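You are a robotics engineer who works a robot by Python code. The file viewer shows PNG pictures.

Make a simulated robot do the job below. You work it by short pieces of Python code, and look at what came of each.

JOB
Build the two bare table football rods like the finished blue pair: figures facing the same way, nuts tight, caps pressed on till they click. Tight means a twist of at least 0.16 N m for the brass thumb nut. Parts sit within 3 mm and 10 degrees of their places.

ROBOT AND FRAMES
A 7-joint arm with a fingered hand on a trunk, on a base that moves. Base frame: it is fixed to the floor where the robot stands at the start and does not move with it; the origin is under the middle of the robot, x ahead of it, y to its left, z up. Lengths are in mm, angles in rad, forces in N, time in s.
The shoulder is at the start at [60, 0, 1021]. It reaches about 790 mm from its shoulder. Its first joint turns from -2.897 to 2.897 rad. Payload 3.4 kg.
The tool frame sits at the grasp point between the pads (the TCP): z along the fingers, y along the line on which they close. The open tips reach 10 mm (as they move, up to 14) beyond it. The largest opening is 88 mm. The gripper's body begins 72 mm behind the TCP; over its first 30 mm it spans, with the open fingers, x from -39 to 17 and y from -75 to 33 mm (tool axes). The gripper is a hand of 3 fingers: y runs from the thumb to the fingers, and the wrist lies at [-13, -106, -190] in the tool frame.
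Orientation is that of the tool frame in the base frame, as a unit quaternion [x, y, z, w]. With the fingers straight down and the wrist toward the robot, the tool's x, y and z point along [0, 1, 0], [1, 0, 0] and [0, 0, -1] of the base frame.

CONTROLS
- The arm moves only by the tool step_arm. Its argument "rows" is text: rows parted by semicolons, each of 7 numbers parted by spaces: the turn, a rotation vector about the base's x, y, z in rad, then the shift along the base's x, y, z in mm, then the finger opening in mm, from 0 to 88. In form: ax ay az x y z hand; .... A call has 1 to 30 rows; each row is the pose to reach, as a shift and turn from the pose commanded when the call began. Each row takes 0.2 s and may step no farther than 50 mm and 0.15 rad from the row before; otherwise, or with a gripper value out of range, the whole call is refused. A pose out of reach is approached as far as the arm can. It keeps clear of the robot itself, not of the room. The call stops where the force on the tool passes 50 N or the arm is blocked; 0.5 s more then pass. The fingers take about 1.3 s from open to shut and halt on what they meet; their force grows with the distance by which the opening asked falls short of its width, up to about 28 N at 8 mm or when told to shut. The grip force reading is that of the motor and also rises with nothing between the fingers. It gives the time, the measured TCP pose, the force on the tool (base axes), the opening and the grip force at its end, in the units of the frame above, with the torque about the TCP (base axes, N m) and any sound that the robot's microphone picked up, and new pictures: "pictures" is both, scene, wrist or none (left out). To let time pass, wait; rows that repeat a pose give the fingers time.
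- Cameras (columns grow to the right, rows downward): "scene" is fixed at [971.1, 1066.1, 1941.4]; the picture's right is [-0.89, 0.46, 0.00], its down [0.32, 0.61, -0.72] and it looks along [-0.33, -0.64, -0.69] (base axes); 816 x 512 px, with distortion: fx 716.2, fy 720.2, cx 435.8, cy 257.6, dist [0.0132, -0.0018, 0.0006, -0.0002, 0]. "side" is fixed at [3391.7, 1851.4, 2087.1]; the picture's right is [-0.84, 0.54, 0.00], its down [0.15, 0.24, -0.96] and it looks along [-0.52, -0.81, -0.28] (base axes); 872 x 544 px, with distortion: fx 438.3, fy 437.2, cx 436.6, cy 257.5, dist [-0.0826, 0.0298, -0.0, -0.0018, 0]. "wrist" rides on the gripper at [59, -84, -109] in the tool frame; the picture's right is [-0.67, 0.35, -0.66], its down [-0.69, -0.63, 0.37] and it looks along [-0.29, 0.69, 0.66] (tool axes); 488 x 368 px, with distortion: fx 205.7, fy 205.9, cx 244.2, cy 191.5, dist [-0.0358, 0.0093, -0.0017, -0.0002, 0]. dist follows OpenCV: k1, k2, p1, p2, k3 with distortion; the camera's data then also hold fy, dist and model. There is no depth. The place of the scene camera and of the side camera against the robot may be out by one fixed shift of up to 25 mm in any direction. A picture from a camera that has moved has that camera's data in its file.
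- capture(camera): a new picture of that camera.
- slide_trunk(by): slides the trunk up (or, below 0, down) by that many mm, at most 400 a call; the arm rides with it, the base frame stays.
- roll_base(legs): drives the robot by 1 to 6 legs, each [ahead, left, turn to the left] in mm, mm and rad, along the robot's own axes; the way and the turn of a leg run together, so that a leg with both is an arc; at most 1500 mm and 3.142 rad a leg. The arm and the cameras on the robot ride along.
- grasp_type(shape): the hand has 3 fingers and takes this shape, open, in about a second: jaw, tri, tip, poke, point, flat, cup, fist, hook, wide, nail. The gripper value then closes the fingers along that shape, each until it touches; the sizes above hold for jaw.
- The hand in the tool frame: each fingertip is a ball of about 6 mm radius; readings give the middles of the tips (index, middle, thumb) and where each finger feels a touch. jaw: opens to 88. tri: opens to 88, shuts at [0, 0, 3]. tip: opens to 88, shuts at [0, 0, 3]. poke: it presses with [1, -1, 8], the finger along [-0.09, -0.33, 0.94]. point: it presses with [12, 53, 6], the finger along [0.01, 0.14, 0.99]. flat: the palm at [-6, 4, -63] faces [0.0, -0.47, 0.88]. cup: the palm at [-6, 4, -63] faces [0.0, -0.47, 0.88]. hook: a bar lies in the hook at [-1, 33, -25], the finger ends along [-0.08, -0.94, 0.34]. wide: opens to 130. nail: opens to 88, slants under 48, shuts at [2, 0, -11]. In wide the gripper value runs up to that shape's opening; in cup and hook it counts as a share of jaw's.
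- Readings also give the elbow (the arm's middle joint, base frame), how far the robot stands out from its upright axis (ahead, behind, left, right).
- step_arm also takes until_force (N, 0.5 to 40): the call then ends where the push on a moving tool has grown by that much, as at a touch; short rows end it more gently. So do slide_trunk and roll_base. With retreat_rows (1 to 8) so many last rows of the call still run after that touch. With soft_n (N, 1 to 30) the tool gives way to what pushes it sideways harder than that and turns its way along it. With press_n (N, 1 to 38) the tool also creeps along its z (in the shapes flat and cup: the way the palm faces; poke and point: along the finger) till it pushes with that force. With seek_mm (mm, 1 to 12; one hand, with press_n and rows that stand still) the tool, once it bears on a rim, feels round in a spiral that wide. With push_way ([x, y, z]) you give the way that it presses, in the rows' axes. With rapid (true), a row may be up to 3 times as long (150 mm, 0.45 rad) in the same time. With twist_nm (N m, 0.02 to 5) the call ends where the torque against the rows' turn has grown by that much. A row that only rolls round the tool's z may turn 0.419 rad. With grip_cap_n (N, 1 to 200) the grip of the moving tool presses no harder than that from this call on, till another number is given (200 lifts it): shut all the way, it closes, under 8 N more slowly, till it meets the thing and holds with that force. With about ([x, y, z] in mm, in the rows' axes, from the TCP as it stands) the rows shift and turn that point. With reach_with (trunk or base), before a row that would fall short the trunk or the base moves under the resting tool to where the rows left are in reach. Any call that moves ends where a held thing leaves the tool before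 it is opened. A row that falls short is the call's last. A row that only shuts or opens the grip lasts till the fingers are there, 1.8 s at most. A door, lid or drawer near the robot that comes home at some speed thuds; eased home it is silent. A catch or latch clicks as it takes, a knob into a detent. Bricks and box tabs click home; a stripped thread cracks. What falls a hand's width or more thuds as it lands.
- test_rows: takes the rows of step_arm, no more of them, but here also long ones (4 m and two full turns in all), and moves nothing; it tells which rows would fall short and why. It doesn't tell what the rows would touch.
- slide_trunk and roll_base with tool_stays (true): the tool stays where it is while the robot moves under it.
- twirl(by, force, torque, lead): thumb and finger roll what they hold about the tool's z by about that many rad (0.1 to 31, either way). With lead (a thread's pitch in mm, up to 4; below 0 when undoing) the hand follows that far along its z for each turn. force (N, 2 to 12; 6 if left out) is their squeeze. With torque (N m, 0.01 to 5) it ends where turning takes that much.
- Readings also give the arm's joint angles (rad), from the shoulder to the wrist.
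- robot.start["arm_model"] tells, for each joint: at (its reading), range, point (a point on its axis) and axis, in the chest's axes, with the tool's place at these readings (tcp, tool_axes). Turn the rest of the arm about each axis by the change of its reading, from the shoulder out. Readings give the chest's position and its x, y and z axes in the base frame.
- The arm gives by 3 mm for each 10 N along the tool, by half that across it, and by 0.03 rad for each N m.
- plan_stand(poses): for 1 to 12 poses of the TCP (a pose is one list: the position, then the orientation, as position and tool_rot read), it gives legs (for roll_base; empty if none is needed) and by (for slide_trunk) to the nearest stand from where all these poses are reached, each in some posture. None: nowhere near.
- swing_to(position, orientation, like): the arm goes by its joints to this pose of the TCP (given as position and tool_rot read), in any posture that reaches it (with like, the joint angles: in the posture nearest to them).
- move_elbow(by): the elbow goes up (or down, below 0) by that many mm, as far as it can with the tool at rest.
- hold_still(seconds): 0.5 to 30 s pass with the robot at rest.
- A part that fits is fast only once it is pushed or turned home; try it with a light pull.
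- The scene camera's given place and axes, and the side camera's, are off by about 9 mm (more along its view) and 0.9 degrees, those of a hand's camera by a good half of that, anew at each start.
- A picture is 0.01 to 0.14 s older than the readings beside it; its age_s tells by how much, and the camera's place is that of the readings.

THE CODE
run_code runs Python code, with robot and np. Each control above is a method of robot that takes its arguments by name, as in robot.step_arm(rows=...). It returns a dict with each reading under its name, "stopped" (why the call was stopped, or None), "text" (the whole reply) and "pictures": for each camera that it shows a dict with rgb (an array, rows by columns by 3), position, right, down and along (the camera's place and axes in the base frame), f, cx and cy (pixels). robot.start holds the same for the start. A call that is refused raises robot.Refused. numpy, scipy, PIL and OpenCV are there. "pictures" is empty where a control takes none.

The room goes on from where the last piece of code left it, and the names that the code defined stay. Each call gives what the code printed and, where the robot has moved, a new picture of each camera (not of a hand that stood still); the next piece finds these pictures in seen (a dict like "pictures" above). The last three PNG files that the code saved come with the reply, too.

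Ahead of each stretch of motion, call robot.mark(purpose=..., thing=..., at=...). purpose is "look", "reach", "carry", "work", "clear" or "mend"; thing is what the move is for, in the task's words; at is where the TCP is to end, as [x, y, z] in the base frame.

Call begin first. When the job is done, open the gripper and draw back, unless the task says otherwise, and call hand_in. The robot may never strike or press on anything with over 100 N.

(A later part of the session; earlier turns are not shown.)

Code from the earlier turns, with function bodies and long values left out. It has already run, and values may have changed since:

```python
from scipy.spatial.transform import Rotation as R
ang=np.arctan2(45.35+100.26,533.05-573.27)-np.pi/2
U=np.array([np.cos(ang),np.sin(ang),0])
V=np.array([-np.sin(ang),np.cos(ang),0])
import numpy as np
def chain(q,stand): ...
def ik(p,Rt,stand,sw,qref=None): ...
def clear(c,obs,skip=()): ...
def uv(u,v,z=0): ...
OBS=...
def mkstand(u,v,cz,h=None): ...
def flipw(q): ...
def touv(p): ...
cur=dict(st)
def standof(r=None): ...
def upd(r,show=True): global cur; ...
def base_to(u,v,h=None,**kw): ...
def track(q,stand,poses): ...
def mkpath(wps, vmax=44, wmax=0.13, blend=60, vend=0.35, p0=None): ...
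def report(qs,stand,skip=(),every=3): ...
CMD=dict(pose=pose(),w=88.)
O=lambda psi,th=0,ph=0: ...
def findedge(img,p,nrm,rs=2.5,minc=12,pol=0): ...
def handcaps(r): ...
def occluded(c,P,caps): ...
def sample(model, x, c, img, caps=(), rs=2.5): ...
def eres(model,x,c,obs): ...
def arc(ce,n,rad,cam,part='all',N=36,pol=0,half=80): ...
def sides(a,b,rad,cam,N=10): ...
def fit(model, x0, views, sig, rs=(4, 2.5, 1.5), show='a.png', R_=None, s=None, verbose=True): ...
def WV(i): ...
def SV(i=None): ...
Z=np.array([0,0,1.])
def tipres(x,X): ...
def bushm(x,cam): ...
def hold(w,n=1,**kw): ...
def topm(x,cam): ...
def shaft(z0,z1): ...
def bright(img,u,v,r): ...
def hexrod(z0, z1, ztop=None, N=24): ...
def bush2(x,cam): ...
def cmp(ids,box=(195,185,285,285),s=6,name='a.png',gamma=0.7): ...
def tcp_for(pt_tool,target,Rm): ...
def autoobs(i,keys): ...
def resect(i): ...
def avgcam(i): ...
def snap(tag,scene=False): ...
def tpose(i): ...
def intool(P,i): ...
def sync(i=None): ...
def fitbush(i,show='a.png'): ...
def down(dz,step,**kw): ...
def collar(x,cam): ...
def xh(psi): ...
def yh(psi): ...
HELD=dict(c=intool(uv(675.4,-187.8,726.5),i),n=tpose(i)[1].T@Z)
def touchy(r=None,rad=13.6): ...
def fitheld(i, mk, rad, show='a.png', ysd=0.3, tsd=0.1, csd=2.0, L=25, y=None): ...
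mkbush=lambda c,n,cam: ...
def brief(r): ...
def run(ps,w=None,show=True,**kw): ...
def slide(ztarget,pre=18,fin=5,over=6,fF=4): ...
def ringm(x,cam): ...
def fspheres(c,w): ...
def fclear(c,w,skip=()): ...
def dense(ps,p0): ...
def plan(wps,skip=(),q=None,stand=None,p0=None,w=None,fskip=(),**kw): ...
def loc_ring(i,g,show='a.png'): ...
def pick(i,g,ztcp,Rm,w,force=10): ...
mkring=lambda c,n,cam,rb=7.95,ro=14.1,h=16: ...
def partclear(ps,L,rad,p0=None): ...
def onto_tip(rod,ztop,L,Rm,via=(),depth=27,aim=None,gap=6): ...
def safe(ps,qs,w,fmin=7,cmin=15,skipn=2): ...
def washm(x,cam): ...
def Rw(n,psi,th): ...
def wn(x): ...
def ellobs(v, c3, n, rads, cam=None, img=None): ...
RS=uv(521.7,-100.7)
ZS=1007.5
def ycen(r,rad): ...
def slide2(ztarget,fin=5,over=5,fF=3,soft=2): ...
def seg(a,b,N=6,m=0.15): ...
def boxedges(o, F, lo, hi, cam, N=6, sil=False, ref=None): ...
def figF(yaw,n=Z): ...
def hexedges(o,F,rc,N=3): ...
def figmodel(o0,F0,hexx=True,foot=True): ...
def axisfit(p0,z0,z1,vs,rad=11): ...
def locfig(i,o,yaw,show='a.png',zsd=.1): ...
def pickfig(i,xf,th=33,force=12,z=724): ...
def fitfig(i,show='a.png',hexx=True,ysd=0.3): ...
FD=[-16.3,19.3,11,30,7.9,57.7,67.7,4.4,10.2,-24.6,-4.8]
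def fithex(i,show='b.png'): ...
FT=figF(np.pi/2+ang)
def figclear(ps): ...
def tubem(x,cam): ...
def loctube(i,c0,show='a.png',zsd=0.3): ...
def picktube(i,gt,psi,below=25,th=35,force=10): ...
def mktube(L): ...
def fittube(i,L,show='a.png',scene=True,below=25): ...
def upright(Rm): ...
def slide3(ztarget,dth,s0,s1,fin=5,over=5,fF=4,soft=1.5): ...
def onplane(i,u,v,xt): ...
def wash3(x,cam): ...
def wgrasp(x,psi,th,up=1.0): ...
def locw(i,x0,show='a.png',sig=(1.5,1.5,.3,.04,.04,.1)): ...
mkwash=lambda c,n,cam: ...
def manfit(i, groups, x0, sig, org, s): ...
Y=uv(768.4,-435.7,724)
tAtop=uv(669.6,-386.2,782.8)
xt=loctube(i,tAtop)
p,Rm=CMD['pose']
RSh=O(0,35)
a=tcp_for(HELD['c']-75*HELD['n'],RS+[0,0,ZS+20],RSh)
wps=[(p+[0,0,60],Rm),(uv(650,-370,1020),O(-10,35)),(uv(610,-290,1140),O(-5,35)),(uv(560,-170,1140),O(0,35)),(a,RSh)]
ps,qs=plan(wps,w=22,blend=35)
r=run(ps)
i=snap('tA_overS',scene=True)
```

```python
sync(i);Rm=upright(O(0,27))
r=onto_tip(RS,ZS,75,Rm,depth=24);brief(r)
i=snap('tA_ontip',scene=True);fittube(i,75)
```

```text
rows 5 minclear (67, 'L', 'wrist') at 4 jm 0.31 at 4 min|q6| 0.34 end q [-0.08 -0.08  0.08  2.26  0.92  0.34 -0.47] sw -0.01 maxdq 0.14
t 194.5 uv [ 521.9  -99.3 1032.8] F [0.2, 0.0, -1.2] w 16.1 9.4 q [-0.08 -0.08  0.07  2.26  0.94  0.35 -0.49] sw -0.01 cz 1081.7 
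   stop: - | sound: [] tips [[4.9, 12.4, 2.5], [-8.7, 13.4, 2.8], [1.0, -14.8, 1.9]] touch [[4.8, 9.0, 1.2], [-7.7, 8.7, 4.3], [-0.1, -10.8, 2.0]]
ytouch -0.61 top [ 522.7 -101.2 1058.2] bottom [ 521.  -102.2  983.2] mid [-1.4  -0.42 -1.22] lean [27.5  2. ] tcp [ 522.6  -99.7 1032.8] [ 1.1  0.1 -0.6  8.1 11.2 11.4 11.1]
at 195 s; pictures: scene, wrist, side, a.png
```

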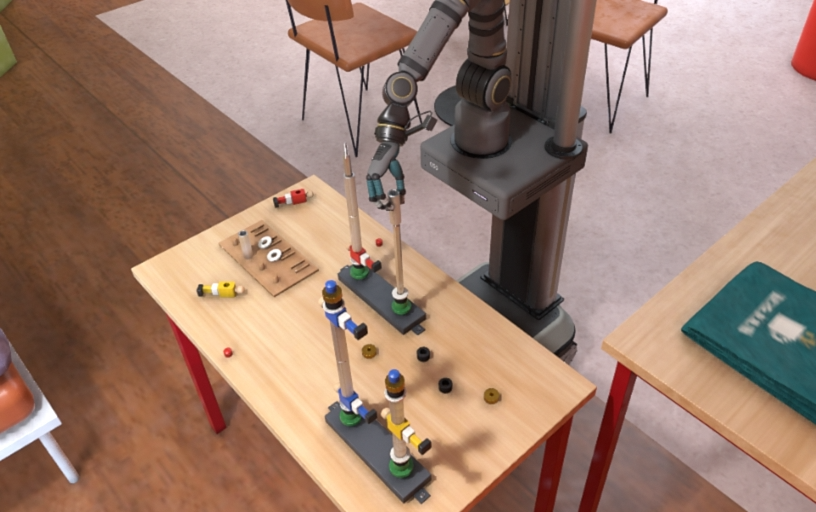

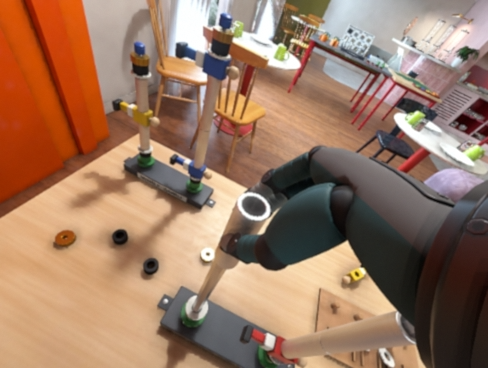

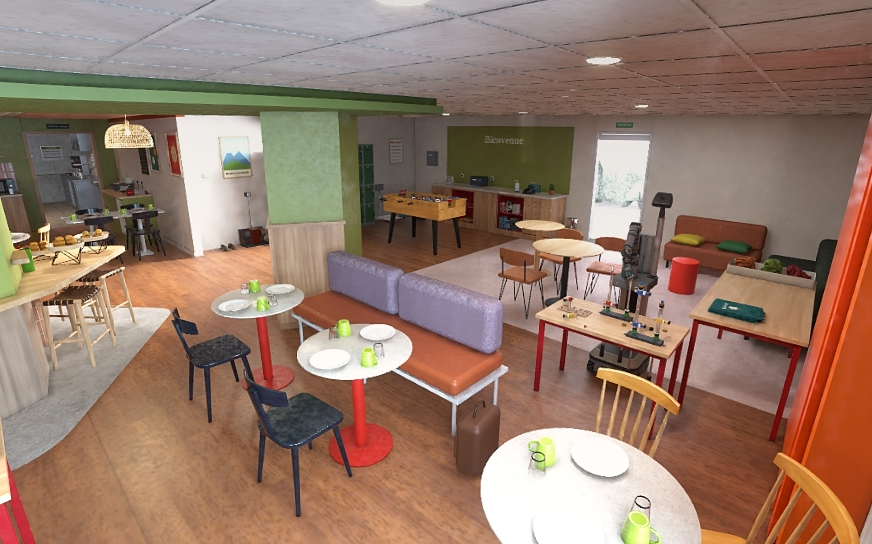

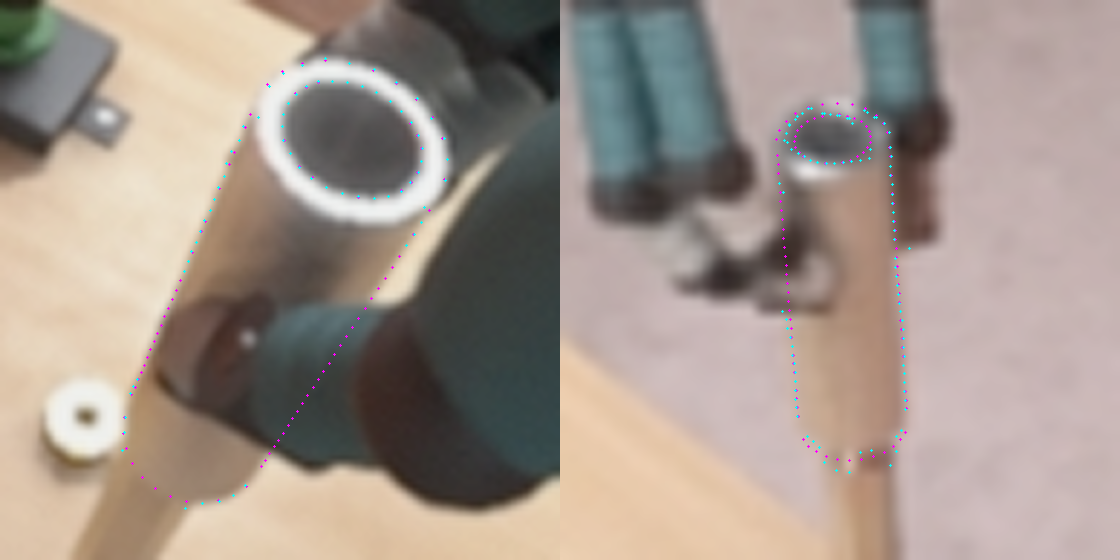

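```python
r=down(26,6.5,until_force=6,soft_n=1.5);brief(r)
if not r['stopped']:
    r=slide3(828.5,5,15,60);brief(r)
i=snap('tA_seat',scene=True);fittube(i,75)
```

```text
t 196.1 uv [ 522.5  -99.4 1007.5] F [-0.2, 0.7, 0.3] w 15.7 10.1 q [-0.09 -0.02  0.05  2.29  1.17  0.3  -0.74] sw -0.0 cz 1081.7 
   stop: - | sound: [] tips [[4.9, 12.4, 2.5], [-9.3, 13.1, 5.2], [1.0, -14.8, 1.9]] touch [[2.2, 8.9, 2.6], [-7.7, 9.0, 4.3], [-0.4, -10.6, 1.6]]
lean [np.float64(26.8), np.float64(29.7), np.float64(31.8), np.float64(31.8), np.float64(31.8), np.float64(31.8), np.float64(31.8), np.float64(31.8)]
 rows 8 minclear (14, 'S', 'hand') at 2 jm 0.21 at 2 min|q6| 0.27 end q [-0.16  0.59 -0.06  2.29  2.47  0.63 -2.1 ] sw -0.03 maxdq 0.43
t 198.3 uv [523.7 -98.  832.1] F [-1.7, 1.9, 0.6] w 15.9 9.8 q [-0.18  0.6  -0.07  2.29  2.47  0.64 -2.09] sw -0.04 cz 1081.7 
t 199.5 uv [523.  -99.3 827.4] F [-3.1, -0.7, 2.1] w 16.3 9.6 q [-0.18  0.62 -0.08  2.28  2.48  0.65 -2.1 ] sw -0.05 cz 1081.7 | STOP stopped in row 3: the force on the tool changed by as much as was asked; the commanded pos
   stop: stopped in row 3: the force on the tool  | sound: [] tips [[4.9, 11.0, 2.8], [-9.4, 11.9, 2.3], [1.6, -16.3, 2.1]] touch [[3.3, 7.4, 1.7], [-8.1, 8.9, 4.2], [-0.7, -12.4, 2.1]]
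ytouch -1.88 top [ 520.7 -101.8  852.7] bottom [ 523.3 -100.8  777.7] mid [-1.77 -1.87 -0.65] lean [31.  -1.3] tcp [523.5 -99.6 828.1] [ 0.5 -0.  -0.1  7.8 11.2 11.2 11.5]
at 199 s; pictures: scene, wrist, side, a.png
```

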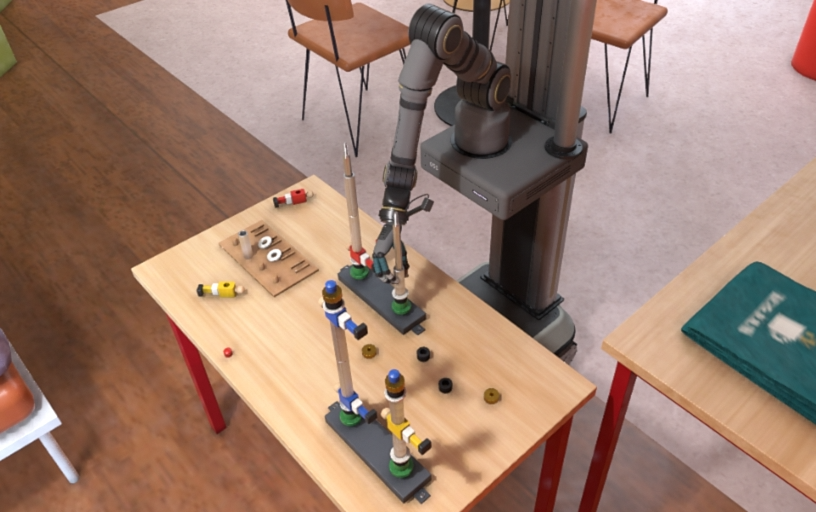

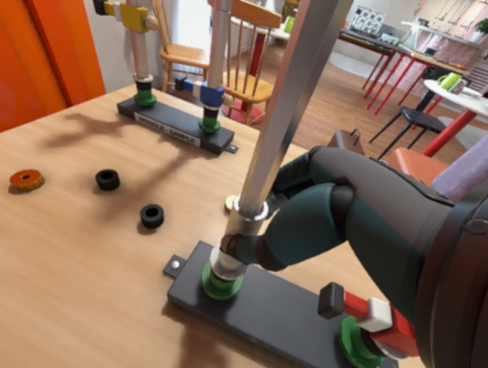

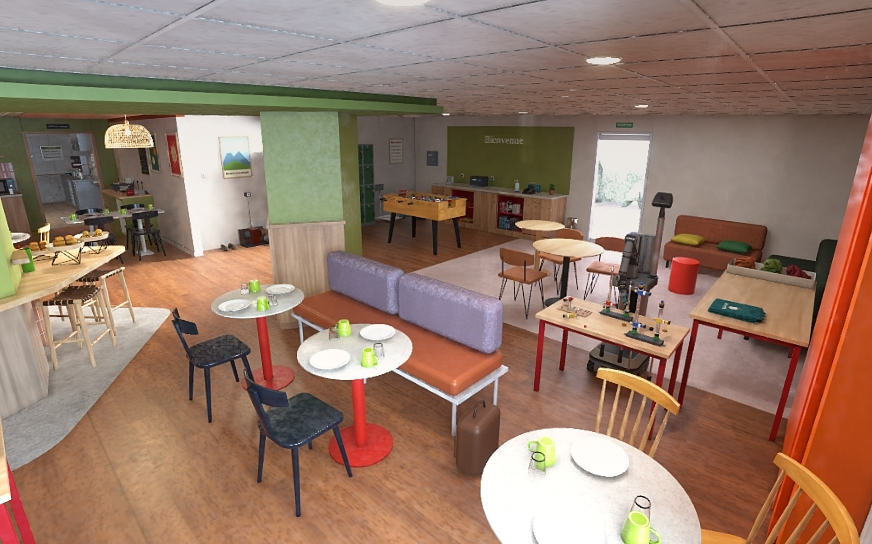

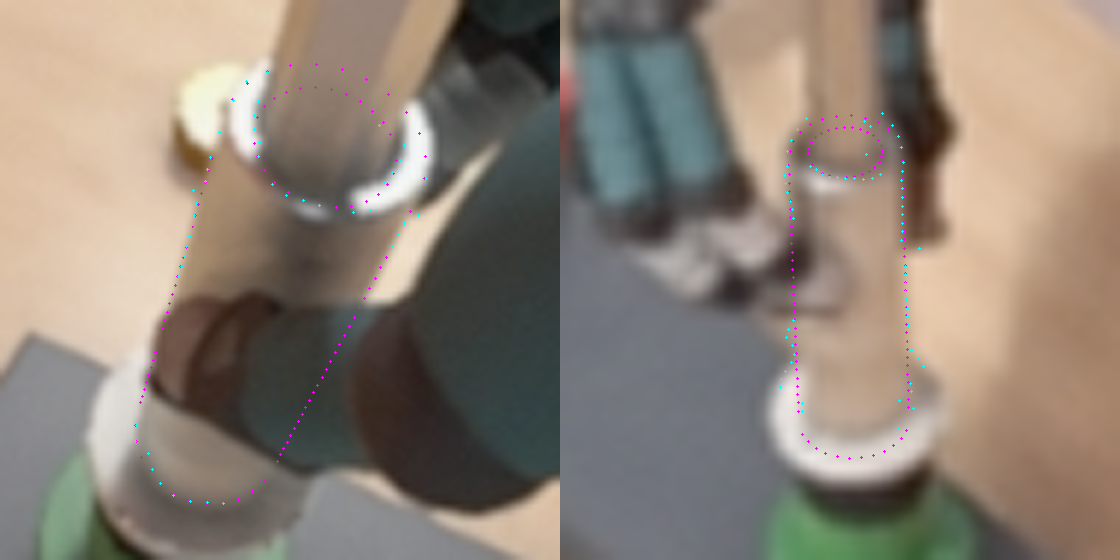

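```python
OBS['Stube']=(RS+[0,0,780],RS+[0,0,845],11)
for (u,v) in [(190,-335),(210,-335),(235,-335)]:
    st=mkstand(u,v,1081)
    for sw in (0.2,0.35,0.5,0.7):
        for z in (780,724):
            q=ik(np.r_[Y[:2],z],O(-133,33),st,sw)
            if q is not None:print(u,v,sw,z,q.round(2),flipw(q).round(2),clear(chain(q,st),OBS)[:2])
print()
for (u,v) in [(70,-240),(100,-335),(70,-335),(120,-335)]:
    st=mkstand(u,v,1081)
    for sw in (0,0.2,0.35,0.5,0.7):
        for z in (1045,960,878):
            q=ik(np.r_[RS[:2],z],O(0,33),st,sw)
            if q is not None:print(u,v,sw,z,q.round(2),flipw(q).round(2),clear(chain(q,st),OBS,('S',))[:2])
```

```text
L')
210 -335 0.7 724 [ 0.24  1.52  0.64  1.04 -1.56  1.46 -2.97] [ 0.24  1.52  0.64  1.04  1.58 -1.46  0.17] (63, 'L')
235 -335 0.2 780 [ 0.03  1.15  0.21  1.36 -1.11  1.23 -2.95] [ 0.03  1.15  0.21  1.36  2.03 -1.23  0.19] (45, 'L')
235 -335 0.2 724 [ 0.01  1.33  0.19  1.22 -1.13  1.19 -2.92] [ 0.01  1.33  0.19  1.22  2.01 -1.19  0.22] (25, 'L')
235 -335 0.35 780 [ 0.14  1.18  0.36  1.36 -1.24  1.31 -2.92] [ 0.14  1.18  0.36  1.36  1.9  -1.31  0.22] (60, 'L')
235 -335 0.35 724 [ 0.1   1.35  0.33  1.22 -1.27  1.27 -2.89] [ 0.1   1.35  0.33  1.22  1.87 -1.27  0.25] (42, 'L')
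235 -335 0.5 780 [ 0.24  1.22  0.51  1.36 -1.37  1.39 -2.9 ] [ 0.24  1.22  0.51  1.36  1.77 -1.39  0.25] (75, 'L')
235 -335 0.5 724 [ 0.19  1.39  0.46  1.22 -1.4   1.34 -2.87] [ 0.19  1.39  0.46  1.22  1.74 -1.34  0.27] (58, 'L')
235 -335 0.7 780 [ 0.35  1.3   0.69  1.36 -1.54  1.51 -2.88] [ 0.35  1.3   0.69  1.36  1.6  -1.51  0.26] (93, 'L')
235 -335 0.7 724 [ 0.3   1.45  0.64  1.22 -1.58  1.45 -2.86] [ 0.3   1.45  0.64  1.22  1.56 -1.45  0.28] (78, 'L')

70 -240 0 1045 [-0.09 -0.09  0.    2.26  1.1   0.44 -0.61] [-0.09 -0.09  0.    2.26 -2.04 -0.44  2.53] (59, 'L')
70 -240 0 960 [-0.09  0.13  0.    2.35  1.8   0.4  -1.37] [-0.09  0.13  0.    2.35 -1.35 -0.4   1.77] (47, 'L')
70 -240 0 878 [-0.09  0.42  0.    2.34  2.3   0.53 -1.93] [-0.09  0.42  0.    2.34 -0.84 -0.53  1.21] (43, 'Ltube')
70 -240 0.2 1045 [-1.24 -0.21 -1.08  2.26  0.73  0.31 -0.33] [-1.24 -0.21 -1.08  2.26 -2.42 -0.31  2.81] (59, 'L')
70 -240 0.2 960 [ 0.89  0.23  1.02  2.35  1.81  0.23 -1.5 ] [ 0.89  0.23  1.02  2.35 -1.33 -0.23  1.65] (47, 'L')
70 -240 0.2 878 [ 0.36  0.46  0.45  2.34  2.43  0.41 -2.19] [ 0.36  0.46  0.45  2.34 -0.71 -0.41  0.95] (43, 'Ltube')
70 -240 0.35 1045 [-1.45 -0.34 -1.24  2.26  0.25  0.25  0.07] [-1.45 -0.34 -1.24  2.26 -2.89 -0.25 -3.07] (59, 'L')
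70 -240 0.35 960 [ 1.1   0.37  1.25  2.35  1.95  0.11 -1.72] [ 1.1   0.37  1.25  2.35 -1.19 -0.11  1.42] (47, 'L')
70 -240 0.35 878 [ 0.61  0.54  0.71  2.34  2.61  0.34 -2.47] [ 0.61  0.54  0.71  2.34 -0.53 -0.34  0.67] (43, 'Ltube')
70 -240 0.5 1045 [-1.56 -0.48 -1.3   2.26 -0.32  0.25  0.58] [-1.56 -0.48 -1.3   2.26  2.82 -0.25 -2.56] (59, 'L')
70 -240 0.5 960 [ 1.19  0.51  1.37  2.35 -2.68  0.04  2.83] [ 1.19  0.51  1.37  2.35  0.46 -0.04 -0.31] (47, 'L')
70 -240 0.5 878 [ 0.79  0.65  0.9   2.34  2.89  0.29 -2.86] [ 0.79  0.65  0.9   2.34 -0.25 -0.29  0.29] (43, 'Ltube')
70 -240 0.7 1045 [-1.65 -0.66 -1.32  2.26 -0.88  0.35  1.05] [-1.65 -0.66 -1.32  2.26  2.26 -0.35 -2.1 ] (59, 'L')
70 -240 0.7 960 [ 1.24  0.7   1.46  2.35 -1.83  0.19  1.87] [ 1.24  0.7   1.46  2.35  1.31 -0.19 -1.27] (47, 'L')
70 -240 0.7 878 [ 0.95  0.81  1.06  2.34 -2.92  0.29  2.83] [ 0.95  0.81  1.06  2.34  0.22 -0.29 -0.32] (43, 'Ltube')
100 -335 0 1045 [-0.44 -0.11  0.    2.28  0.76  0.2  -0.05] [-0.44 -0.11  0.    2.28 -2.38 -0.2   3.09] (59, 'L')
100 -335 0 960 [-0.44  0.11  0.    2.36  2.44  0.21 -1.76] [-0.44  0.11  0.    2.36 -0.7  -0.21  1.38] (47, 'L')
100 -335 0 878 [-0.44  0.41  0.    2.35  2.83  0.47 -2.17] [-0.44  0.41  0.    2.35 -0.31 -0.47  0.97] (43, 'Ltube')
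100 -335 0.2 1045 [-1.53 -0.22 -1.02  2.28 -0.29  0.15  0.9 ] [-1.53 -0.22 -1.02  2.28  2.85 -0.15 -2.24] (59, 'L')
100 -335 0.2 960 [ 0.59  0.23  1.06  2.36 -3.05  0.16 -2.66] [ 0.59  0.23  1.06  2.36  0.09 -0.16  0.48] (47, 'L')
100 -335 0.2 878 [ 0.01  0.46  0.46  2.35  3.07  0.44 -2.55] [ 0.01  0.46  0.46  2.35 -0.07 -0.44  0.59] (43, 'Ltube')
100 -335 0.35 1045 [-1.76 -0.35 -1.2   2.28 -0.91  0.23  1.45] [-1.76 -0.35 -1.2   2.28  2.23 -0.23 -1.69] (59, 'L')
100 -335 0.35 960 [ 0.78  0.36  1.28  2.36 -2.48  0.21  2.95] [ 0.78  0.36  1.28  2.36  0.67 -0.21 -0.19] (47, 'L')
100 -335 0.35 878 [ 0.27  0.54  0.72  2.35 -3.02  0.44 -2.85] [ 0.27  0.54  0.72  2.35  0.13 -0.44  0.29] (43, 'Ltube')
100 -335 0.5 1045 [-1.88 -0.48 -1.27  2.28 -1.21  0.34  1.67] [-1.88 -0.48 -1.27  2.28  1.93 -0.34 -1.47] (59, 'L')
100 -335 0.5 960 [ 0.86  0.51  1.39  2.36 -2.21  0.3   2.6 ] [ 0.86  0.51  1.39  2.36  0.93 -0.3  -0.54] (47, 'L')
100 -335 0.5 878 [ 0.45  0.64  0.9   2.35 -2.84  0.47 -3.14] [ 0.45  0.64  0.9   2.35  0.3  -0.47  0.01] (43, 'Ltube')
100 -335 0.7 1045 [-1.98 -0.67 -1.3   2.28 -1.41  0.5   1.78] [-1.98 -0.67 -1.3   2.28  1.73 -0.5  -1.37] (59, 'L')
100 -335 0.7 960 [ 0.91  0.7   1.47  2.36 -2.08  0.44  2.35] [ 0.91  0.7   1.47  2.36  1.06 -0.44 -0.8 ] (47, 'L')
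100 -335 0.7 878 [ 0.61  0.81  1.07  2.35 -2.66  0.53  2.82] [ 0.61  0.81  1.07  2.35  0.48 -0.53 -0.32] (43, 'Ltube')
70 -335 0 1045 [-0.4  -0.01  0.    2.17  0.83  0.23 -0.14] [-0.4  -0.01  0.    2.17 -2.31 -0.23  3.  ] (59, 'L')
70 -335 0 960 [-0.4   0.2   0.    2.25  2.24  0.21 -1.58] [-0.4   0.2   0.    2.25 -0.91 -0.21  1.57] (47, 'L')
70 -335 0 878 [-0.4   0.47  0.    2.24  2.73  0.42 -2.09] [-0.4   0.47  0.    2.24 -0.42 -0.42  1.05] (43, 'Ltube')
70 -335 0.2 1045 [ 1.17  0.19  1.64  2.17 -0.07  0.16  0.65] [ 1.17  0.19  1.64  2.17  3.07 -0.16 -2.49] (59, 'L')
70 -335 0.2 960 [ 0.36  0.28  0.8   2.25  3.01  0.12 -2.47] [ 0.36  0.28  0.8   2.25 -0.14 -0.12  0.67] (47, 'L')
70 -335 0.2 878 [-0.    0.51  0.41  2.24  2.99  0.38 -2.5 ] [-0.    0.51  0.41  2.24 -0.15 -0.38  0.64] (43, 'Ltube')
70 -335 0.35 1045 [ 1.13  0.33  1.65  2.17 -0.75  0.21  1.26] [ 1.13  0.33  1.65  2.17  2.39 -0.21 -1.88] (59, 'L')
70 -335 0.35 960 [ 0.62  0.4   1.09  2.25 -2.48  0.16  2.92] [ 0.62  0.4   1.09  2.25  0.66 -0.16 -0.22] (47, 'L')
70 -335 0.35 878 [ 0.24  0.58  0.66  2.24 -3.06  0.37 -2.84] [ 0.24  0.58  0.66  2.24  0.08 -0.37  0.3 ] (43, 'Ltube')
70 -335 0.5 1045 [ 1.1   0.47  1.67  2.17 -1.11  0.31  1.54] [ 1.1   0.47  1.67  2.17  2.03 -0.31 -1.61] (59, 'L')
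70 -335 0.5 960 [ 0.74  0.53  1.24  2.25 -2.15  0.25  2.51] [ 0.74  0.53  1.24  2.25  0.99 -0.25 -0.64] (47, 'L')
70 -335 0.5 878 [ 0.41  0.68  0.85  2.24 -2.84  0.4   3.12] [ 0.41  0.68  0.85  2.24  0.3  -0.4  -0.02] (43, 'Ltube')
70 -335 0.7 1045 [ 1.06  0.65  1.71  2.17 -1.36  0.47  1.68] [ 1.06  0.65  1.71  2.17  1.78 -0.47 -1.46] (59, 'L')
70 -335 0.7 960 [ 0.83  0.71  1.37  2.25 -2.02  0.4   2.25] [ 0.83  0.71  1.37  2.25  1.12 -0.4  -0.89] (47, 'L')
70 -335 0.7 878 [ 0.58  0.84  1.03  2.24 -2.62  0.46  2.75] [ 0.58  0.84  1.03  2.24  0.52 -0.46 -0.39] (43, 'Ltube')
120 -335 0 1045 [-0.47 -0.18  0.    2.34  0.67  0.18  0.05] [-0.47 -0.18  0.    2.34 -2.47 -0.18 -3.09] (59, 'L')
120 -335 0 960 [-0.47  0.06  0.    2.44  2.58  0.21 -1.87] [-0.47  0.06  0.    2.44 -0.56 -0.21  1.27] (47, 'L')
120 -335 0 878 [-0.47  0.37  0.    2.42  2.9   0.5  -2.21] [-0.47  0.37  0.    2.42 -0.24 -0.5   0.93] (43, 'Ltube')
120 -335 0.2 1045 [-1.33 -0.26 -0.79  2.34 -0.45  0.16  1.09] [-1.33 -0.26 -0.79  2.34  2.69 -0.16 -2.05] (59, 'L')
120 -335 0.2 960 [ 0.8   0.21  1.3   2.44 -2.93  0.18 -2.76] [ 0.8   0.21  1.3   2.44  0.22 -0.18  0.38] (47, 'L')
120 -335 0.2 878 [ 0.02  0.42  0.49  2.42  3.13  0.48 -2.58] [ 0.02  0.42  0.49  2.42 -0.02 -0.48  0.56] (43, 'Ltube')
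120 -335 0.35 1045 [-1.62 -0.38 -1.03  2.34 -1.    0.25  1.56] [-1.62 -0.38 -1.03  2.34  2.14 -0.25 -1.58] (59, 'L')
120 -335 0.35 960 [ 0.91  0.35  1.43  2.44 -2.45  0.24  2.96] [ 0.91  0.35  1.43  2.44  0.69 -0.24 -0.18] (47, 'L')
120 -335 0.35 878 [ 0.29  0.51  0.76  2.42 -2.99  0.49 -2.86] [ 0.29  0.51  0.76  2.42  0.15 -0.49  0.29] (43, 'Ltube')
120 -335 0.5 1045 [-1.78 -0.5  -1.14  2.34 -1.25  0.36  1.75] [-1.78 -0.5  -1.14  2.34  1.89 -0.36 -1.4 ] (59, 'L')
120 -335 0.5 960 [ 0.95  0.5   1.49  2.44 -2.22  0.33  2.64] [ 0.95  0.5   1.49  2.44  0.92 -0.33 -0.5 ] (47, 'L')
120 -335 0.5 878 [ 0.47  0.62  0.94  2.42 -2.83  0.52 -3.12] [ 0.47  0.62  0.94  2.42  0.31 -0.52  0.02] (43, 'Ltube')
120 -335 0.7 1045 [-1.91 -0.68 -1.2   2.34 -1.44  0.53  1.83] [-1.91 -0.68 -1.2   2.34  1.7  -0.53 -1.31] (59, 'L')
120 -335 0.7 960 [ 0.96  0.69  1.54  2.44 -2.1   0.48  2.4 ] [ 0.96  0.69  1.54  2.44  1.04 -0.48 -0.74] (47, 'L')
120 -335 0.7 878 [ 0.63  0.79  1.1   2.42 -2.67  0.58  2.86] [ 0.63  0.79  1.1   2.42  0.47 -0.58 -0.28] (43, 'Ltube')
at 199 s; pictures: none, as the robot has not moved
```

```python
p,Rm=CMD['pose']
wps=[(p-40*xh(0)-6*U+8*Z,O(1,28)),(uv(520,-143,900),O(2,24)),(uv(530,-140,1070),O(0,26)),(uv(545,-140,1125),O(0,30))]
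ps,qs=plan(wps,w=40,blend=35)
print([clear(chain(q,standof()),OBS)[0] for q in qs])
qa=qs[-1]
NB=(205,-335);stN=mkstand(*NB,1081)
print([ (clear(chain(qa,mkstand(70+(NB[0]-70)*s,-240+(NB[1]+240)*s,1081)),OBS)[0],fclear(chain(qa,mkstand(70+(NB[0]-70)*s,-240+(NB[1]+240)*s,1081)),40)[0]) for s in np.linspace(0,1,9)])
def jpath(qa,qb,st,w=40,N=16,skip=()):
    for s in np.linspace(0,1,N):
        c=chain(qa+(qb-qa)*s,st);print('  ',round(s,2),touv(c['p']).round(0),'z',(c['R'][:,2]@np.array([U,V,Z]).T).round(2),clear(c,OBS,skip)[:3],fclear(c,w,skip))
for sw in (0.55,):
    qb=flipw(ik(np.r_[Y[:2],772],O(-133,33),stN,sw));print(qb.round(2));jpath(qa,qb,stN,60)
    qs2=track(qb,stN,[(np.r_[Y[:2],z],O(-133,33)) for z in (760,740,724)]);report(qs2,stN)
```

```text
rows 9 minclear (22, 'Ltube', 'wrist') at 2 jm 0.21 at 2 min|q6| 0.35 end q [-0.   -0.12 -0.02  2.    0.71  0.68 -0.27] sw 0.0 maxdq 0.44
   fingers (9, 'Stube') at 0 [12, 27, 29, 30, 32, 42, 73, 88, 95]
[32, 23, 22, 25, 24, 37, 58, 76, 87]
[(86, 95), (81, 85), (78, 78), (80, 76), (85, 77), (93, 84), (104, 93), (117, 105), (131, 120)]
[ 0.21  1.34  0.54  1.14  1.74 -1.43  0.15]
   0.0 [ 680. -234. 1124.] z [-0.    0.5  -0.87] (131, 'L', 'hand') (110, 'L')
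   0.07 [ 722. -232. 1122.] z [ 0.1   0.54 -0.84] (144, 'L', 'wrist') (148, 'L')
   0.13 [ 762. -232. 1117.] z [ 0.2   0.56 -0.8 ] (153, 'L', 'wrist') (184, 'L')
   0.2 [ 799. -236. 1110.] z [ 0.3   0.57 -0.76] (150, 'L', 'fore') (214, 'L')
   0.27 [ 832. -244. 1100.] z [ 0.4   0.57 -0.72] (141, 'L', 'fore') (229, 'FLf')
   0.33 [ 860. -256. 1085.] z [ 0.49  0.55 -0.67] (132, 'L', 'fore') (237, 'FLf')
   0.4 [ 884. -271. 1067.] z [ 0.58  0.51 -0.64] (123, 'L', 'fore') (251, 'FLf')
   0.47 [ 901. -290. 1044.] z [ 0.65  0.45 -0.61] (114, 'L', 'fore') (269, 'FLf')
   0.53 [ 912. -311. 1017.] z [ 0.72  0.37 -0.59] (106, 'L', 'fore') (290, 'FLf')
   0.6 [ 916. -334.  986.] z [ 0.76  0.27 -0.59] (99, 'L', 'fore') (312, 'FLf')
   0.67 [ 911. -358.  952.] z [ 0.78  0.16 -0.61] (91, 'L', 'fore') (281, 'tC')
   0.73 [ 898. -380.  915.] z [ 0.77  0.04 -0.64] (79, 'L', 'fore') (237, 'tC')
   0.8 [ 876. -400.  877.] z [ 0.73 -0.08 -0.68] (70, 'L', 'fore') (189, 'tC')
   0.87 [ 847. -417.  839.] z [ 0.65 -0.19 -0.74] (62, 'L', 'fore') (139, 'tC')
   0.93 [ 810. -429.  804.] z [ 0.54 -0.29 -0.79] (58, 'L', 'fore') (90, 'tC')
   1.0 [ 768. -436.  772.] z [ 0.4  -0.37 -0.84] (58, 'L', 'upper') (48, 'tC')
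 rows 3 minclear (47, 'L', 'upper') at 2 jm 0.57 at 2 min|q6| 1.39 end q [ 0.16  1.49  0.51  0.99  1.71 -1.39  0.15] sw 0.55 maxdq 0.06
at 199 s; pictures: none, as the robot has not moved
```

```python
def jstats(qa,qb,st,w=60,N=20):
    cs=[chain(qa+(qb-qa)*s,st) for s in np.linspace(0,1,N)];P=np.array([c['p'] for c in cs]);d=P[-1]-P[0];d/=np.linalg.norm(d)
    dev=np.linalg.norm(np.cross(P-P[0],d),axis=1).max()
    return round(np.linalg.norm(np.diff(P,axis=0),axis=1).sum()),round(dev),min(clear(c,OBS)[0] for c in cs),min(fclear(c,w)[0] for c in cs),round(np.abs(qb-qa).max(),2)
for end,o in [((545,-140,1125),(0,30)),((560,-150,1110),(-15,25)),((560,-150,1110),(-30,20)),((570,-150,1100),(-45,20)),((570,-150,1100),(-45,5)),((580,-150,1090),(-60,10)),((600,-150,1080),(-30,10)),((600,-150,1080),(0,10))]:
    wps2=wps[:2]+[(uv(530,-140,1040),O(0,25)),(uv(*end),O(*o))]
    ps2=mkpath(wps2,p0=CMD['pose'],blend=35);qs2=track(np.array(cur['joint angles']),standof(),ps2)
    qa2=qs2[-1]
    cb=min(min(clear(chain(qa2,s_),OBS)[0],fclear(chain(qa2,s_),40)[0]) for s_ in [mkstand(70+(NB[0]-70)*s,-240+(NB[1]+240)*s,1081) for s in np.linspace(0,1,9)])
    print(end,o,len(ps2),'rise',min(clear(chain(q,standof()),OBS)[0] for q in qs2),'dq',np.abs(np.diff(qs2,axis=0)).max().round(2),'base',cb,qa2.round(2),jstats(qa2,qb,stN))
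```

```text
(545, -140, 1125) (0, 30) 9 rise 22 dq 0.45 base 76 [-0.01 -0.12 -0.03  2.    0.7   0.68 -0.27] (624, 199, 58, 48, np.float64(2.11))
(560, -150, 1110) (-15, 25) 10 rise 22 dq 0.41 base 72 [ 0.06 -0.13  0.15  2.03  0.27  0.5   0.31] (644, 205, 58, 48, np.float64(1.93))
(560, -150, 1110) (-30, 20) 12 rise 22 dq 0.43 base 82 [ 0.24 -0.14  0.45  2.   -0.28  0.59  1.05] (738, 227, 58, 48, np.float64(2.03))
(570, -150, 1100) (-45, 20) 14 rise 22 dq 0.43 base 75 [ 0.31 -0.05  0.64  1.94 -0.62  0.75  1.6 ] (788, 229, 58, 48, np.float64(2.36))
(570, -150, 1100) (-45, 5) 14 rise 22 dq 0.47 base 80 [ 0.06  0.13  0.49  1.72 -0.73  1.09  1.51] (831, 245, 57, 48, np.float64(2.52))
(580, -150, 1090) (-60, 10) 16 rise 22 dq 0.44 base 73 [ 0.06  0.22  0.55  1.67 -0.82  1.2   1.85] (843, 242, 57, 48, np.float64(2.63))
(600, -150, 1080) (-30, 10) 12 rise 22 dq 0.48 base 86 [-0.06  0.12  0.24  1.79 -0.58  0.74  1.21] (731, 211, 56, 48, np.float64(2.32))
(600, -150, 1080) (0, 10) 10 rise 22 dq 0.41 base 80 [-0.09  0.11  0.03  1.81  0.11  0.57  0.1 ] (622, 194, 56, 48, np.float64(2.0))
at 199 s; pictures: none, as the robot has not moved
```

```python
wps2=wps[:2]+[(uv(530,-140,1040),O(0,25)),(uv(565,-145,1105),O(4,20))]
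ps,qs=plan(wps2,w=40,blend=35);qa=qs[-1];print(jstats(qa,qb,stN))
print(min(min(clear(chain(qa,s_),OBS)[0],fclear(chain(qa,s_),60)[0]) for s_ in [mkstand(70+(NB[0]-70)*s,-240+(NB[1]+240)*s,1081) for s in np.linspace(0,1,9)]))
safe(ps,qs,40)
robot.mark(purpose='clear',thing='short tube',at=[float(x) for x in ps[-1][0]])
r=hold(38)
r=run(ps,w=[38,40,40,40]+[60]*(len(ps)-4))
robot.mark(purpose='reach',thing='yellow figure',at=[float(x) for x in Y])
r=base_to(*NB);sync()
print(standof(),touv(np.r_[standof()[:2],0]))
```

```text
rows 9 minclear (22, 'Ltube', 'wrist') at 2 jm 0.21 at 2 min|q6| 0.34 end q [-0.03 -0.02  0.01  1.91  0.51  0.65 -0.23] sw -0.0 maxdq 0.44
   fingers (9, 'Stube') at 0 [11, 26, 29, 30, 32, 35, 61, 80, 85]
(619, 200, 57, 48, np.float64(2.09))
70
t 200.8 uv [523.7 -98.2 827.2] F [0.5, -0.1, -0.4] w 37.6 0.1 q [-0.18  0.62 -0.08  2.28  2.48  0.65 -2.1 ] sw -0.05 cz 1081.7 
t 203.1 uv [ 565.5 -144.9 1107. ] F [-0.4, 0.1, -0.7] w 57.9 0.2 q [-0.05 -0.02 -0.02  1.9   0.51  0.66 -0.23] sw 0.0 cz 1081.7 
t 204.6 stop None uv [ 700.  -233.6 1107.7] F [0.8, -0.7, -0.2] w 57.9 0.1 q [-0.05 -0.02 -0.02  1.9   0.51  0.66 -0.23] sw 0.0 cz 1081.9
(284.4, -263.0, np.float64(0.26707652358081796), 1081.9) [ 204.1 -329.2    0. ]
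at 205 s; pictures: scene, wrist, side
```

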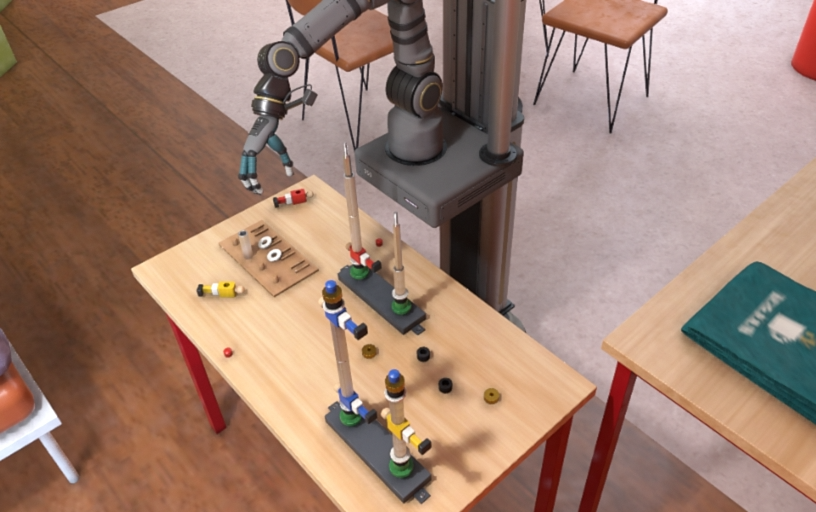

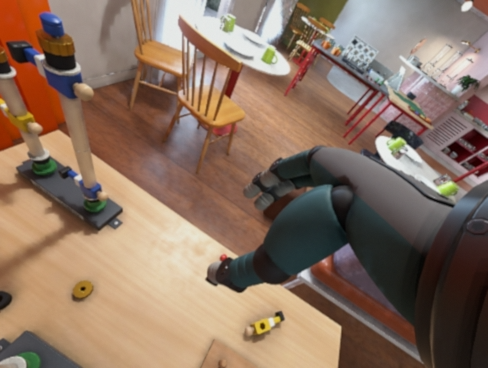

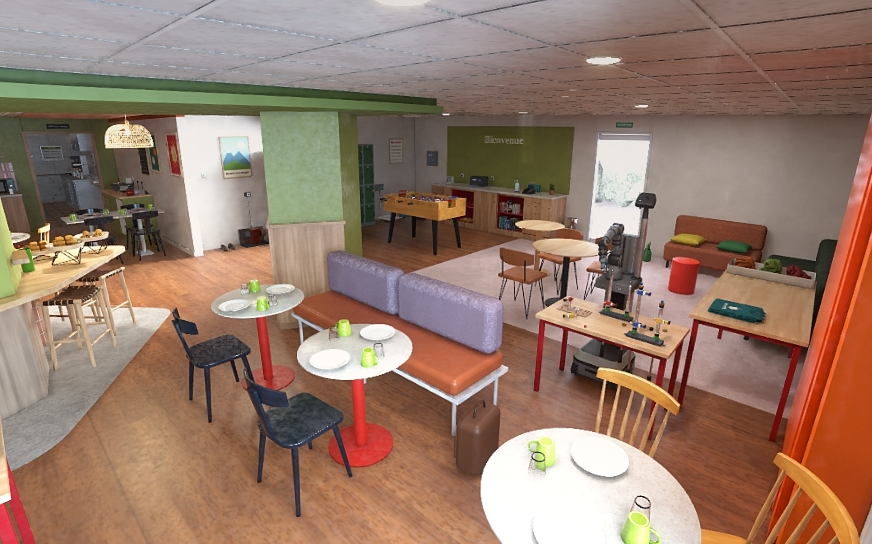

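```python
st=standof();qa=np.array(cur['joint angles'])
for z in (772,785,800):
    qb=flipw(ik(np.r_[Y[:2],z],O(-133,33),st,0.6));print(z,qb.round(2),jstats(qa,qb,st))
zh=778
qb=flipw(ik(np.r_[Y[:2],zh],O(-133,33),st,0.6));print(jstats(qa,qb,st))
def swing(pos,Rm,like):
    r=robot.swing_to(position=[float(x) for x in pos],orientation=[float(x) for x in R.from_matrix(Rm).as_quat()],like=[float(x) for x in like]);upd(r);sync();return r
try:
    r=swing(np.r_[Y[:2],zh],O(-133,33),qb);print(r['text'][:600])
    i=snap('yellow_hover',scene=True)
except robot.Refused as e:print('refused',e)
```

```text
772 [ 0.24  1.36  0.58  1.13  1.69 -1.45  0.14] (621, 200, 58, 48, np.float64(2.11))
785 [ 0.25  1.32  0.59  1.16  1.69 -1.46  0.14] (609, 198, 61, 52, np.float64(2.12))
800 [ 0.26  1.28  0.61  1.2   1.7  -1.48  0.13] (597, 195, 65, 58, np.float64(2.14))
(615, 199, 60, 49, np.float64(2.11))
t 207.6 stop None uv [ 769.  -436.   777.5] F [-0.3, -0.4, -0.5] w 58.0 0.0 q [ 0.23  1.34  0.56  1.14  1.71 -1.44  0.13] sw 0.58 cz 1083.2
t: 207.6
position: [857.3, -215.5, 777.5]
tool_rot: [0.931, -0.23, 0.277, 0.067]
force: [-0.3, -0.4, -0.5]
wrist_torque: [0.0, -0.03, 0.01]
width: 58.0
finger_force: 0.0
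shape: jaw
fingertips: [[4.8, 36.1, 3.3], [-8.6, 36.7, 3.3], [-0.4, -37.2, 2.0]]
joint angles: [0.23, 1.339, 0.564, 1.14, 1.714, -1.443, 0.134]
elbow: [598.4, -220.7, 1113.1]
trunk travel left (down, up): [-555.0, 35.0]
robot x, y, heading: [289.2, -264.4, 0.27]
stands out: [637.0, 274.0, 279.0, 279.0]
chest position: [284.7, -262.9, 1083.2]
chest axes: [[0.9646, 0.2639, -0.0002], [-0.2639, 0.9646, -0.0005], [0.0, 0.0005, 1.0]
at 208 s; pictures: scene, wrist, side
```

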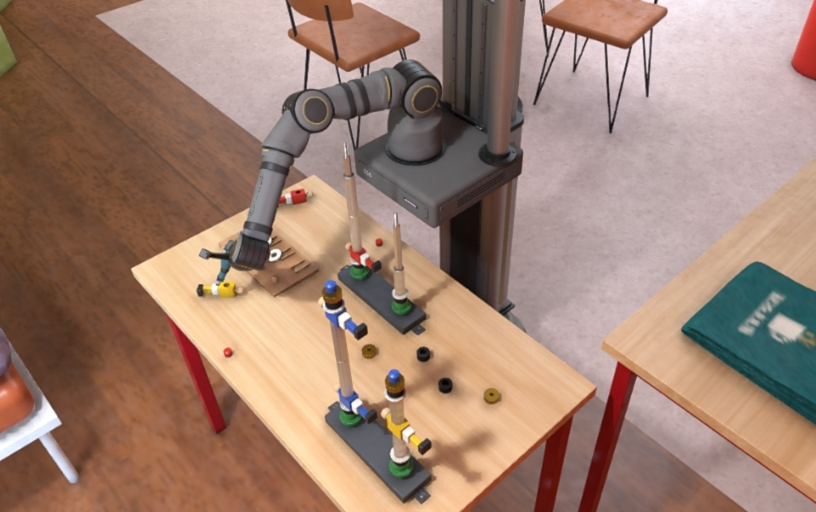

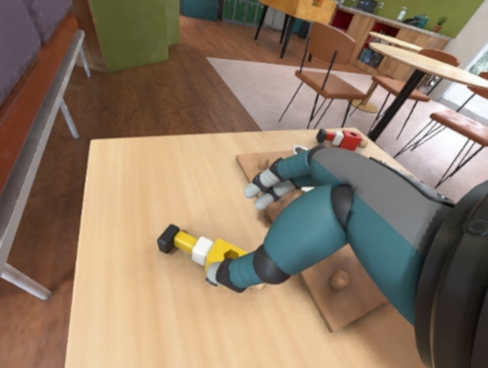

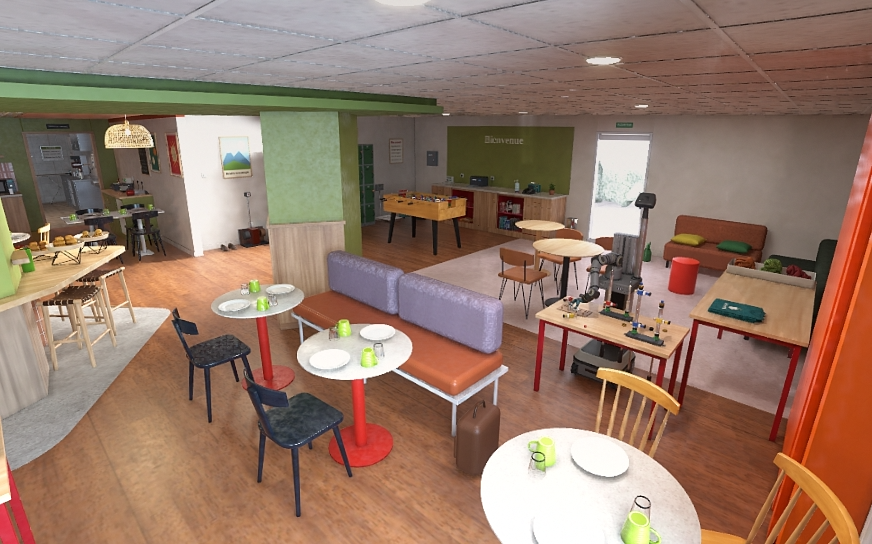

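```python
xf=locfig(i,uv(768.4,-435.7,731),np.radians(-43)+ang)
print(xf)
```

```text
[ 769.2 -434.3  731. ] -44.9 [-16.3  19.6  11.2  30.    7.7  57.6  67.4   4.4  10.3 -24.7  -4.9] tcp [ 768.7 -436.5  778.3]
[ 857.09694607 -213.79372667  730.99296391   -0.51356005  -16.30010317   19.57351342   11.17283876   29.9998329     7.681577     57.62863298   67.44229099
    4.36195409   10.25949819  -24.65955509   -4.85638894]
at 208 s; pictures: a.png
```

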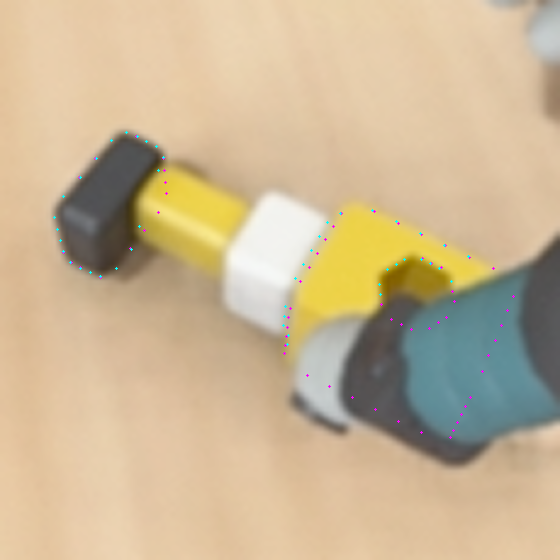

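```python
print(FD)
psi=np.degrees(xf[3]-ang)-90
ps,qs=plan([(np.r_[xf[:2],724],O(psi,34))],w=50,vmax=20)
j=pickfig(i,xf,th=34)
fitfig(j)
```

```text
[-16.3, 19.3, 11, 30, 7.9, 57.7, 67.7, 4.4, 10.2, -24.6, -4.8]
 rows 5 minclear (41, 'L', 'upper') at 4 jm 0.53 at 4 min|q6| 1.42 end q [ 0.16  1.53  0.53  0.94  1.7  -1.42  0.16] sw 0.58 maxdq 0.06
   fingers (52, 'tC') at 0 [52, 52, 53, 53, 53]
t 209.2 uv [ 770.9 -435.9  723.2] F [-0.1, -0.6, 0.3] w 38.2 0.0 q [ 0.16  1.53  0.53  0.93  1.7  -1.42  0.14] sw 0.58 cz 1083.2 
t 210.7 uv [ 771.  -435.8  723.3] F [-0.7, 0.3, -0.6] w 19.2 12.1 q [ 0.16  1.53  0.53  0.93  1.7  -1.42  0.14] sw 0.58 cz 1083.2 
   tips [[3.2, 14.7, 3.0], [-9.3, 14.8, 2.6], [-0.3, -15.7, 2.1]] touch [[4.6, 11.0, 2.5], [-9.2, 11.0, 3.0], [0.5, -12.5, 1.6]]
ytouch -0.75 top [ 769.5 -434.7  729.9] bottom [ 769.7 -434.3  699.9] yaw -46.4 tool [ 2.46 -0.76 -5.72] lean [34.   0.8] tcp [ 769.7 -436.1  723.8]
at 211 s; pictures: scene, wrist, side, a.png
```

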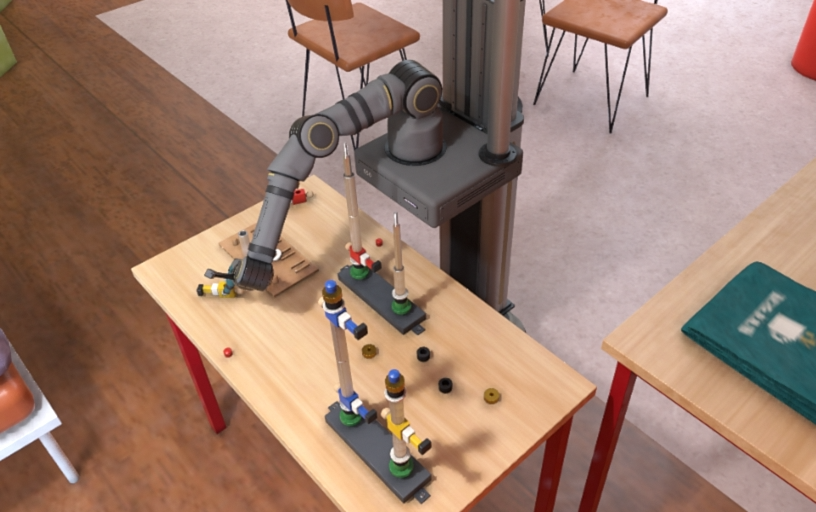

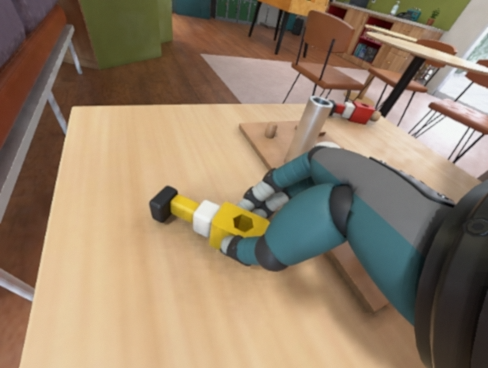

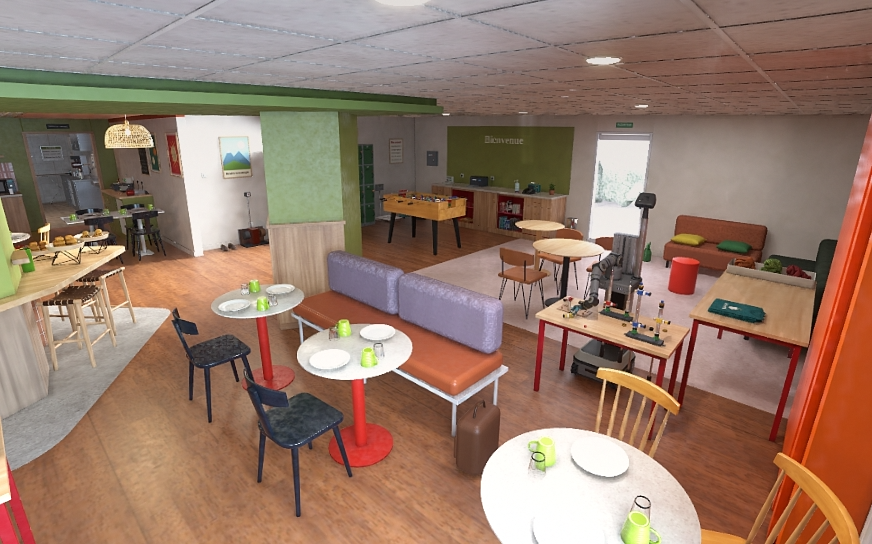

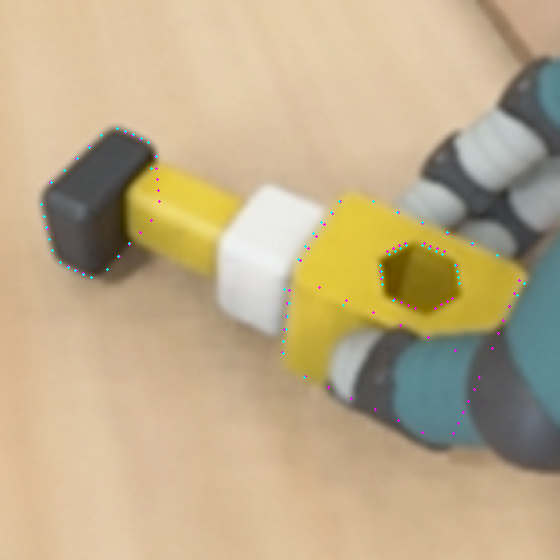

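```python
st=standof();stM=mkstand(70,-240,st[3])
Rf=FT@HELD['F'].T
p,Rm=CMD['pose']
psL,qsL=plan([(p+[0,0,70],Rm)],w=22,vmax=28)
for z in (ZS+55,ZS+75):
    aS=tcp_for(HELD['c'],RS+[0,0,z],Rf)
    qS=ik(aS,Rf,stM,0);print(qS.round(2),touv(aS),jstats(qsL[-1],qS,st,22))
    print([(clear(chain(qS,s_),OBS)[:3],fclear(chain(qS,s_),22)[0]) for s_ in [mkstand(204+(70-204)*s,-329+(-240+329)*s,st[3]) for s in np.linspace(0,1,7)]])
aS=tcp_for(HELD['c'],RS+[0,0,ZS+55],Rf);qS=ik(aS,Rf,stM,0)
jpath(qsL[-1],qS,st,22,N=9)
```

```text
rows 4 minclear (45, 'L', 'upper') at 0 jm 0.53 at 3 min|q6| 1.43 end q [ 0.23  1.31  0.57  1.14  1.73 -1.48  0.15] sw 0.57 maxdq 0.09
   fingers (62, 'tC') at 0 [62, 63, 65, 69]
[-0.07 -0.1   0.    2.24  1.12  0.48 -0.65] [ 522.5  -99.5 1056.4] (520, 158, 57, 68, np.float64(1.96))
[((57, 'L', 'wrist'), 90), ((38, 'L', 'wrist'), 74), ((25, 'L', 'wrist'), 64), ((21, 'L', 'wrist'), 62), ((27, 'L', 'wrist'), 51), ((42, 'L', 'wrist'), 40), ((61, 'L', 'wrist'), 36)]
[-0.07 -0.13  0.    2.21  1.01  0.52 -0.52] [ 522.5  -99.5 1076.4] (553, 172, 58, 68, np.float64(2.0))
[((70, 'L', 'wrist'), 95), ((54, 'L', 'wrist'), 79), ((43, 'L', 'wrist'), 70), ((39, 'L', 'wrist'), 68), ((44, 'L', 'wrist'), 68), ((56, 'L', 'wrist'), 59), ((74, 'L', 'wrist'), 55)]
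   0.0 [ 770. -436.  794.] z [ 0.4  -0.39 -0.83] (58, 'L', 'fore') (68, 'tC')
   0.12 [ 824. -409.  838.] z [ 0.58 -0.22 -0.79] (61, 'L', 'fore') (135, 'tC')
   0.25 [ 859. -373.  886.] z [ 0.66 -0.02 -0.75] (71, 'L', 'fore') (202, 'tC')
   0.38 [ 872. -332.  932.] z [ 0.66  0.17 -0.73] (79, 'L', 'fore') (261, 'tC')
   0.5 [ 862. -292.  972.] z [ 0.59  0.33 -0.74] (83, 'L', 'fore') (271, 'Ltube')
   0.62 [ 833. -257. 1004.] z [ 0.47  0.44 -0.76] (86, 'L', 'fore') (243, 'Ltube')
   0.75 [ 788. -228. 1028.] z [ 0.32  0.51 -0.79] (88, 'L', 'fore') (201, 'L')
   0.88 [ 728. -206. 1045.] z [ 0.16  0.55 -0.82] (81, 'L', 'wrist') (149, 'L')
   1.0 [ 657. -190. 1056.] z [-0.    0.56 -0.83] (58, 'L', 'wrist') (91, 'L')
at 211 s; pictures: none, as the robot has not moved
```

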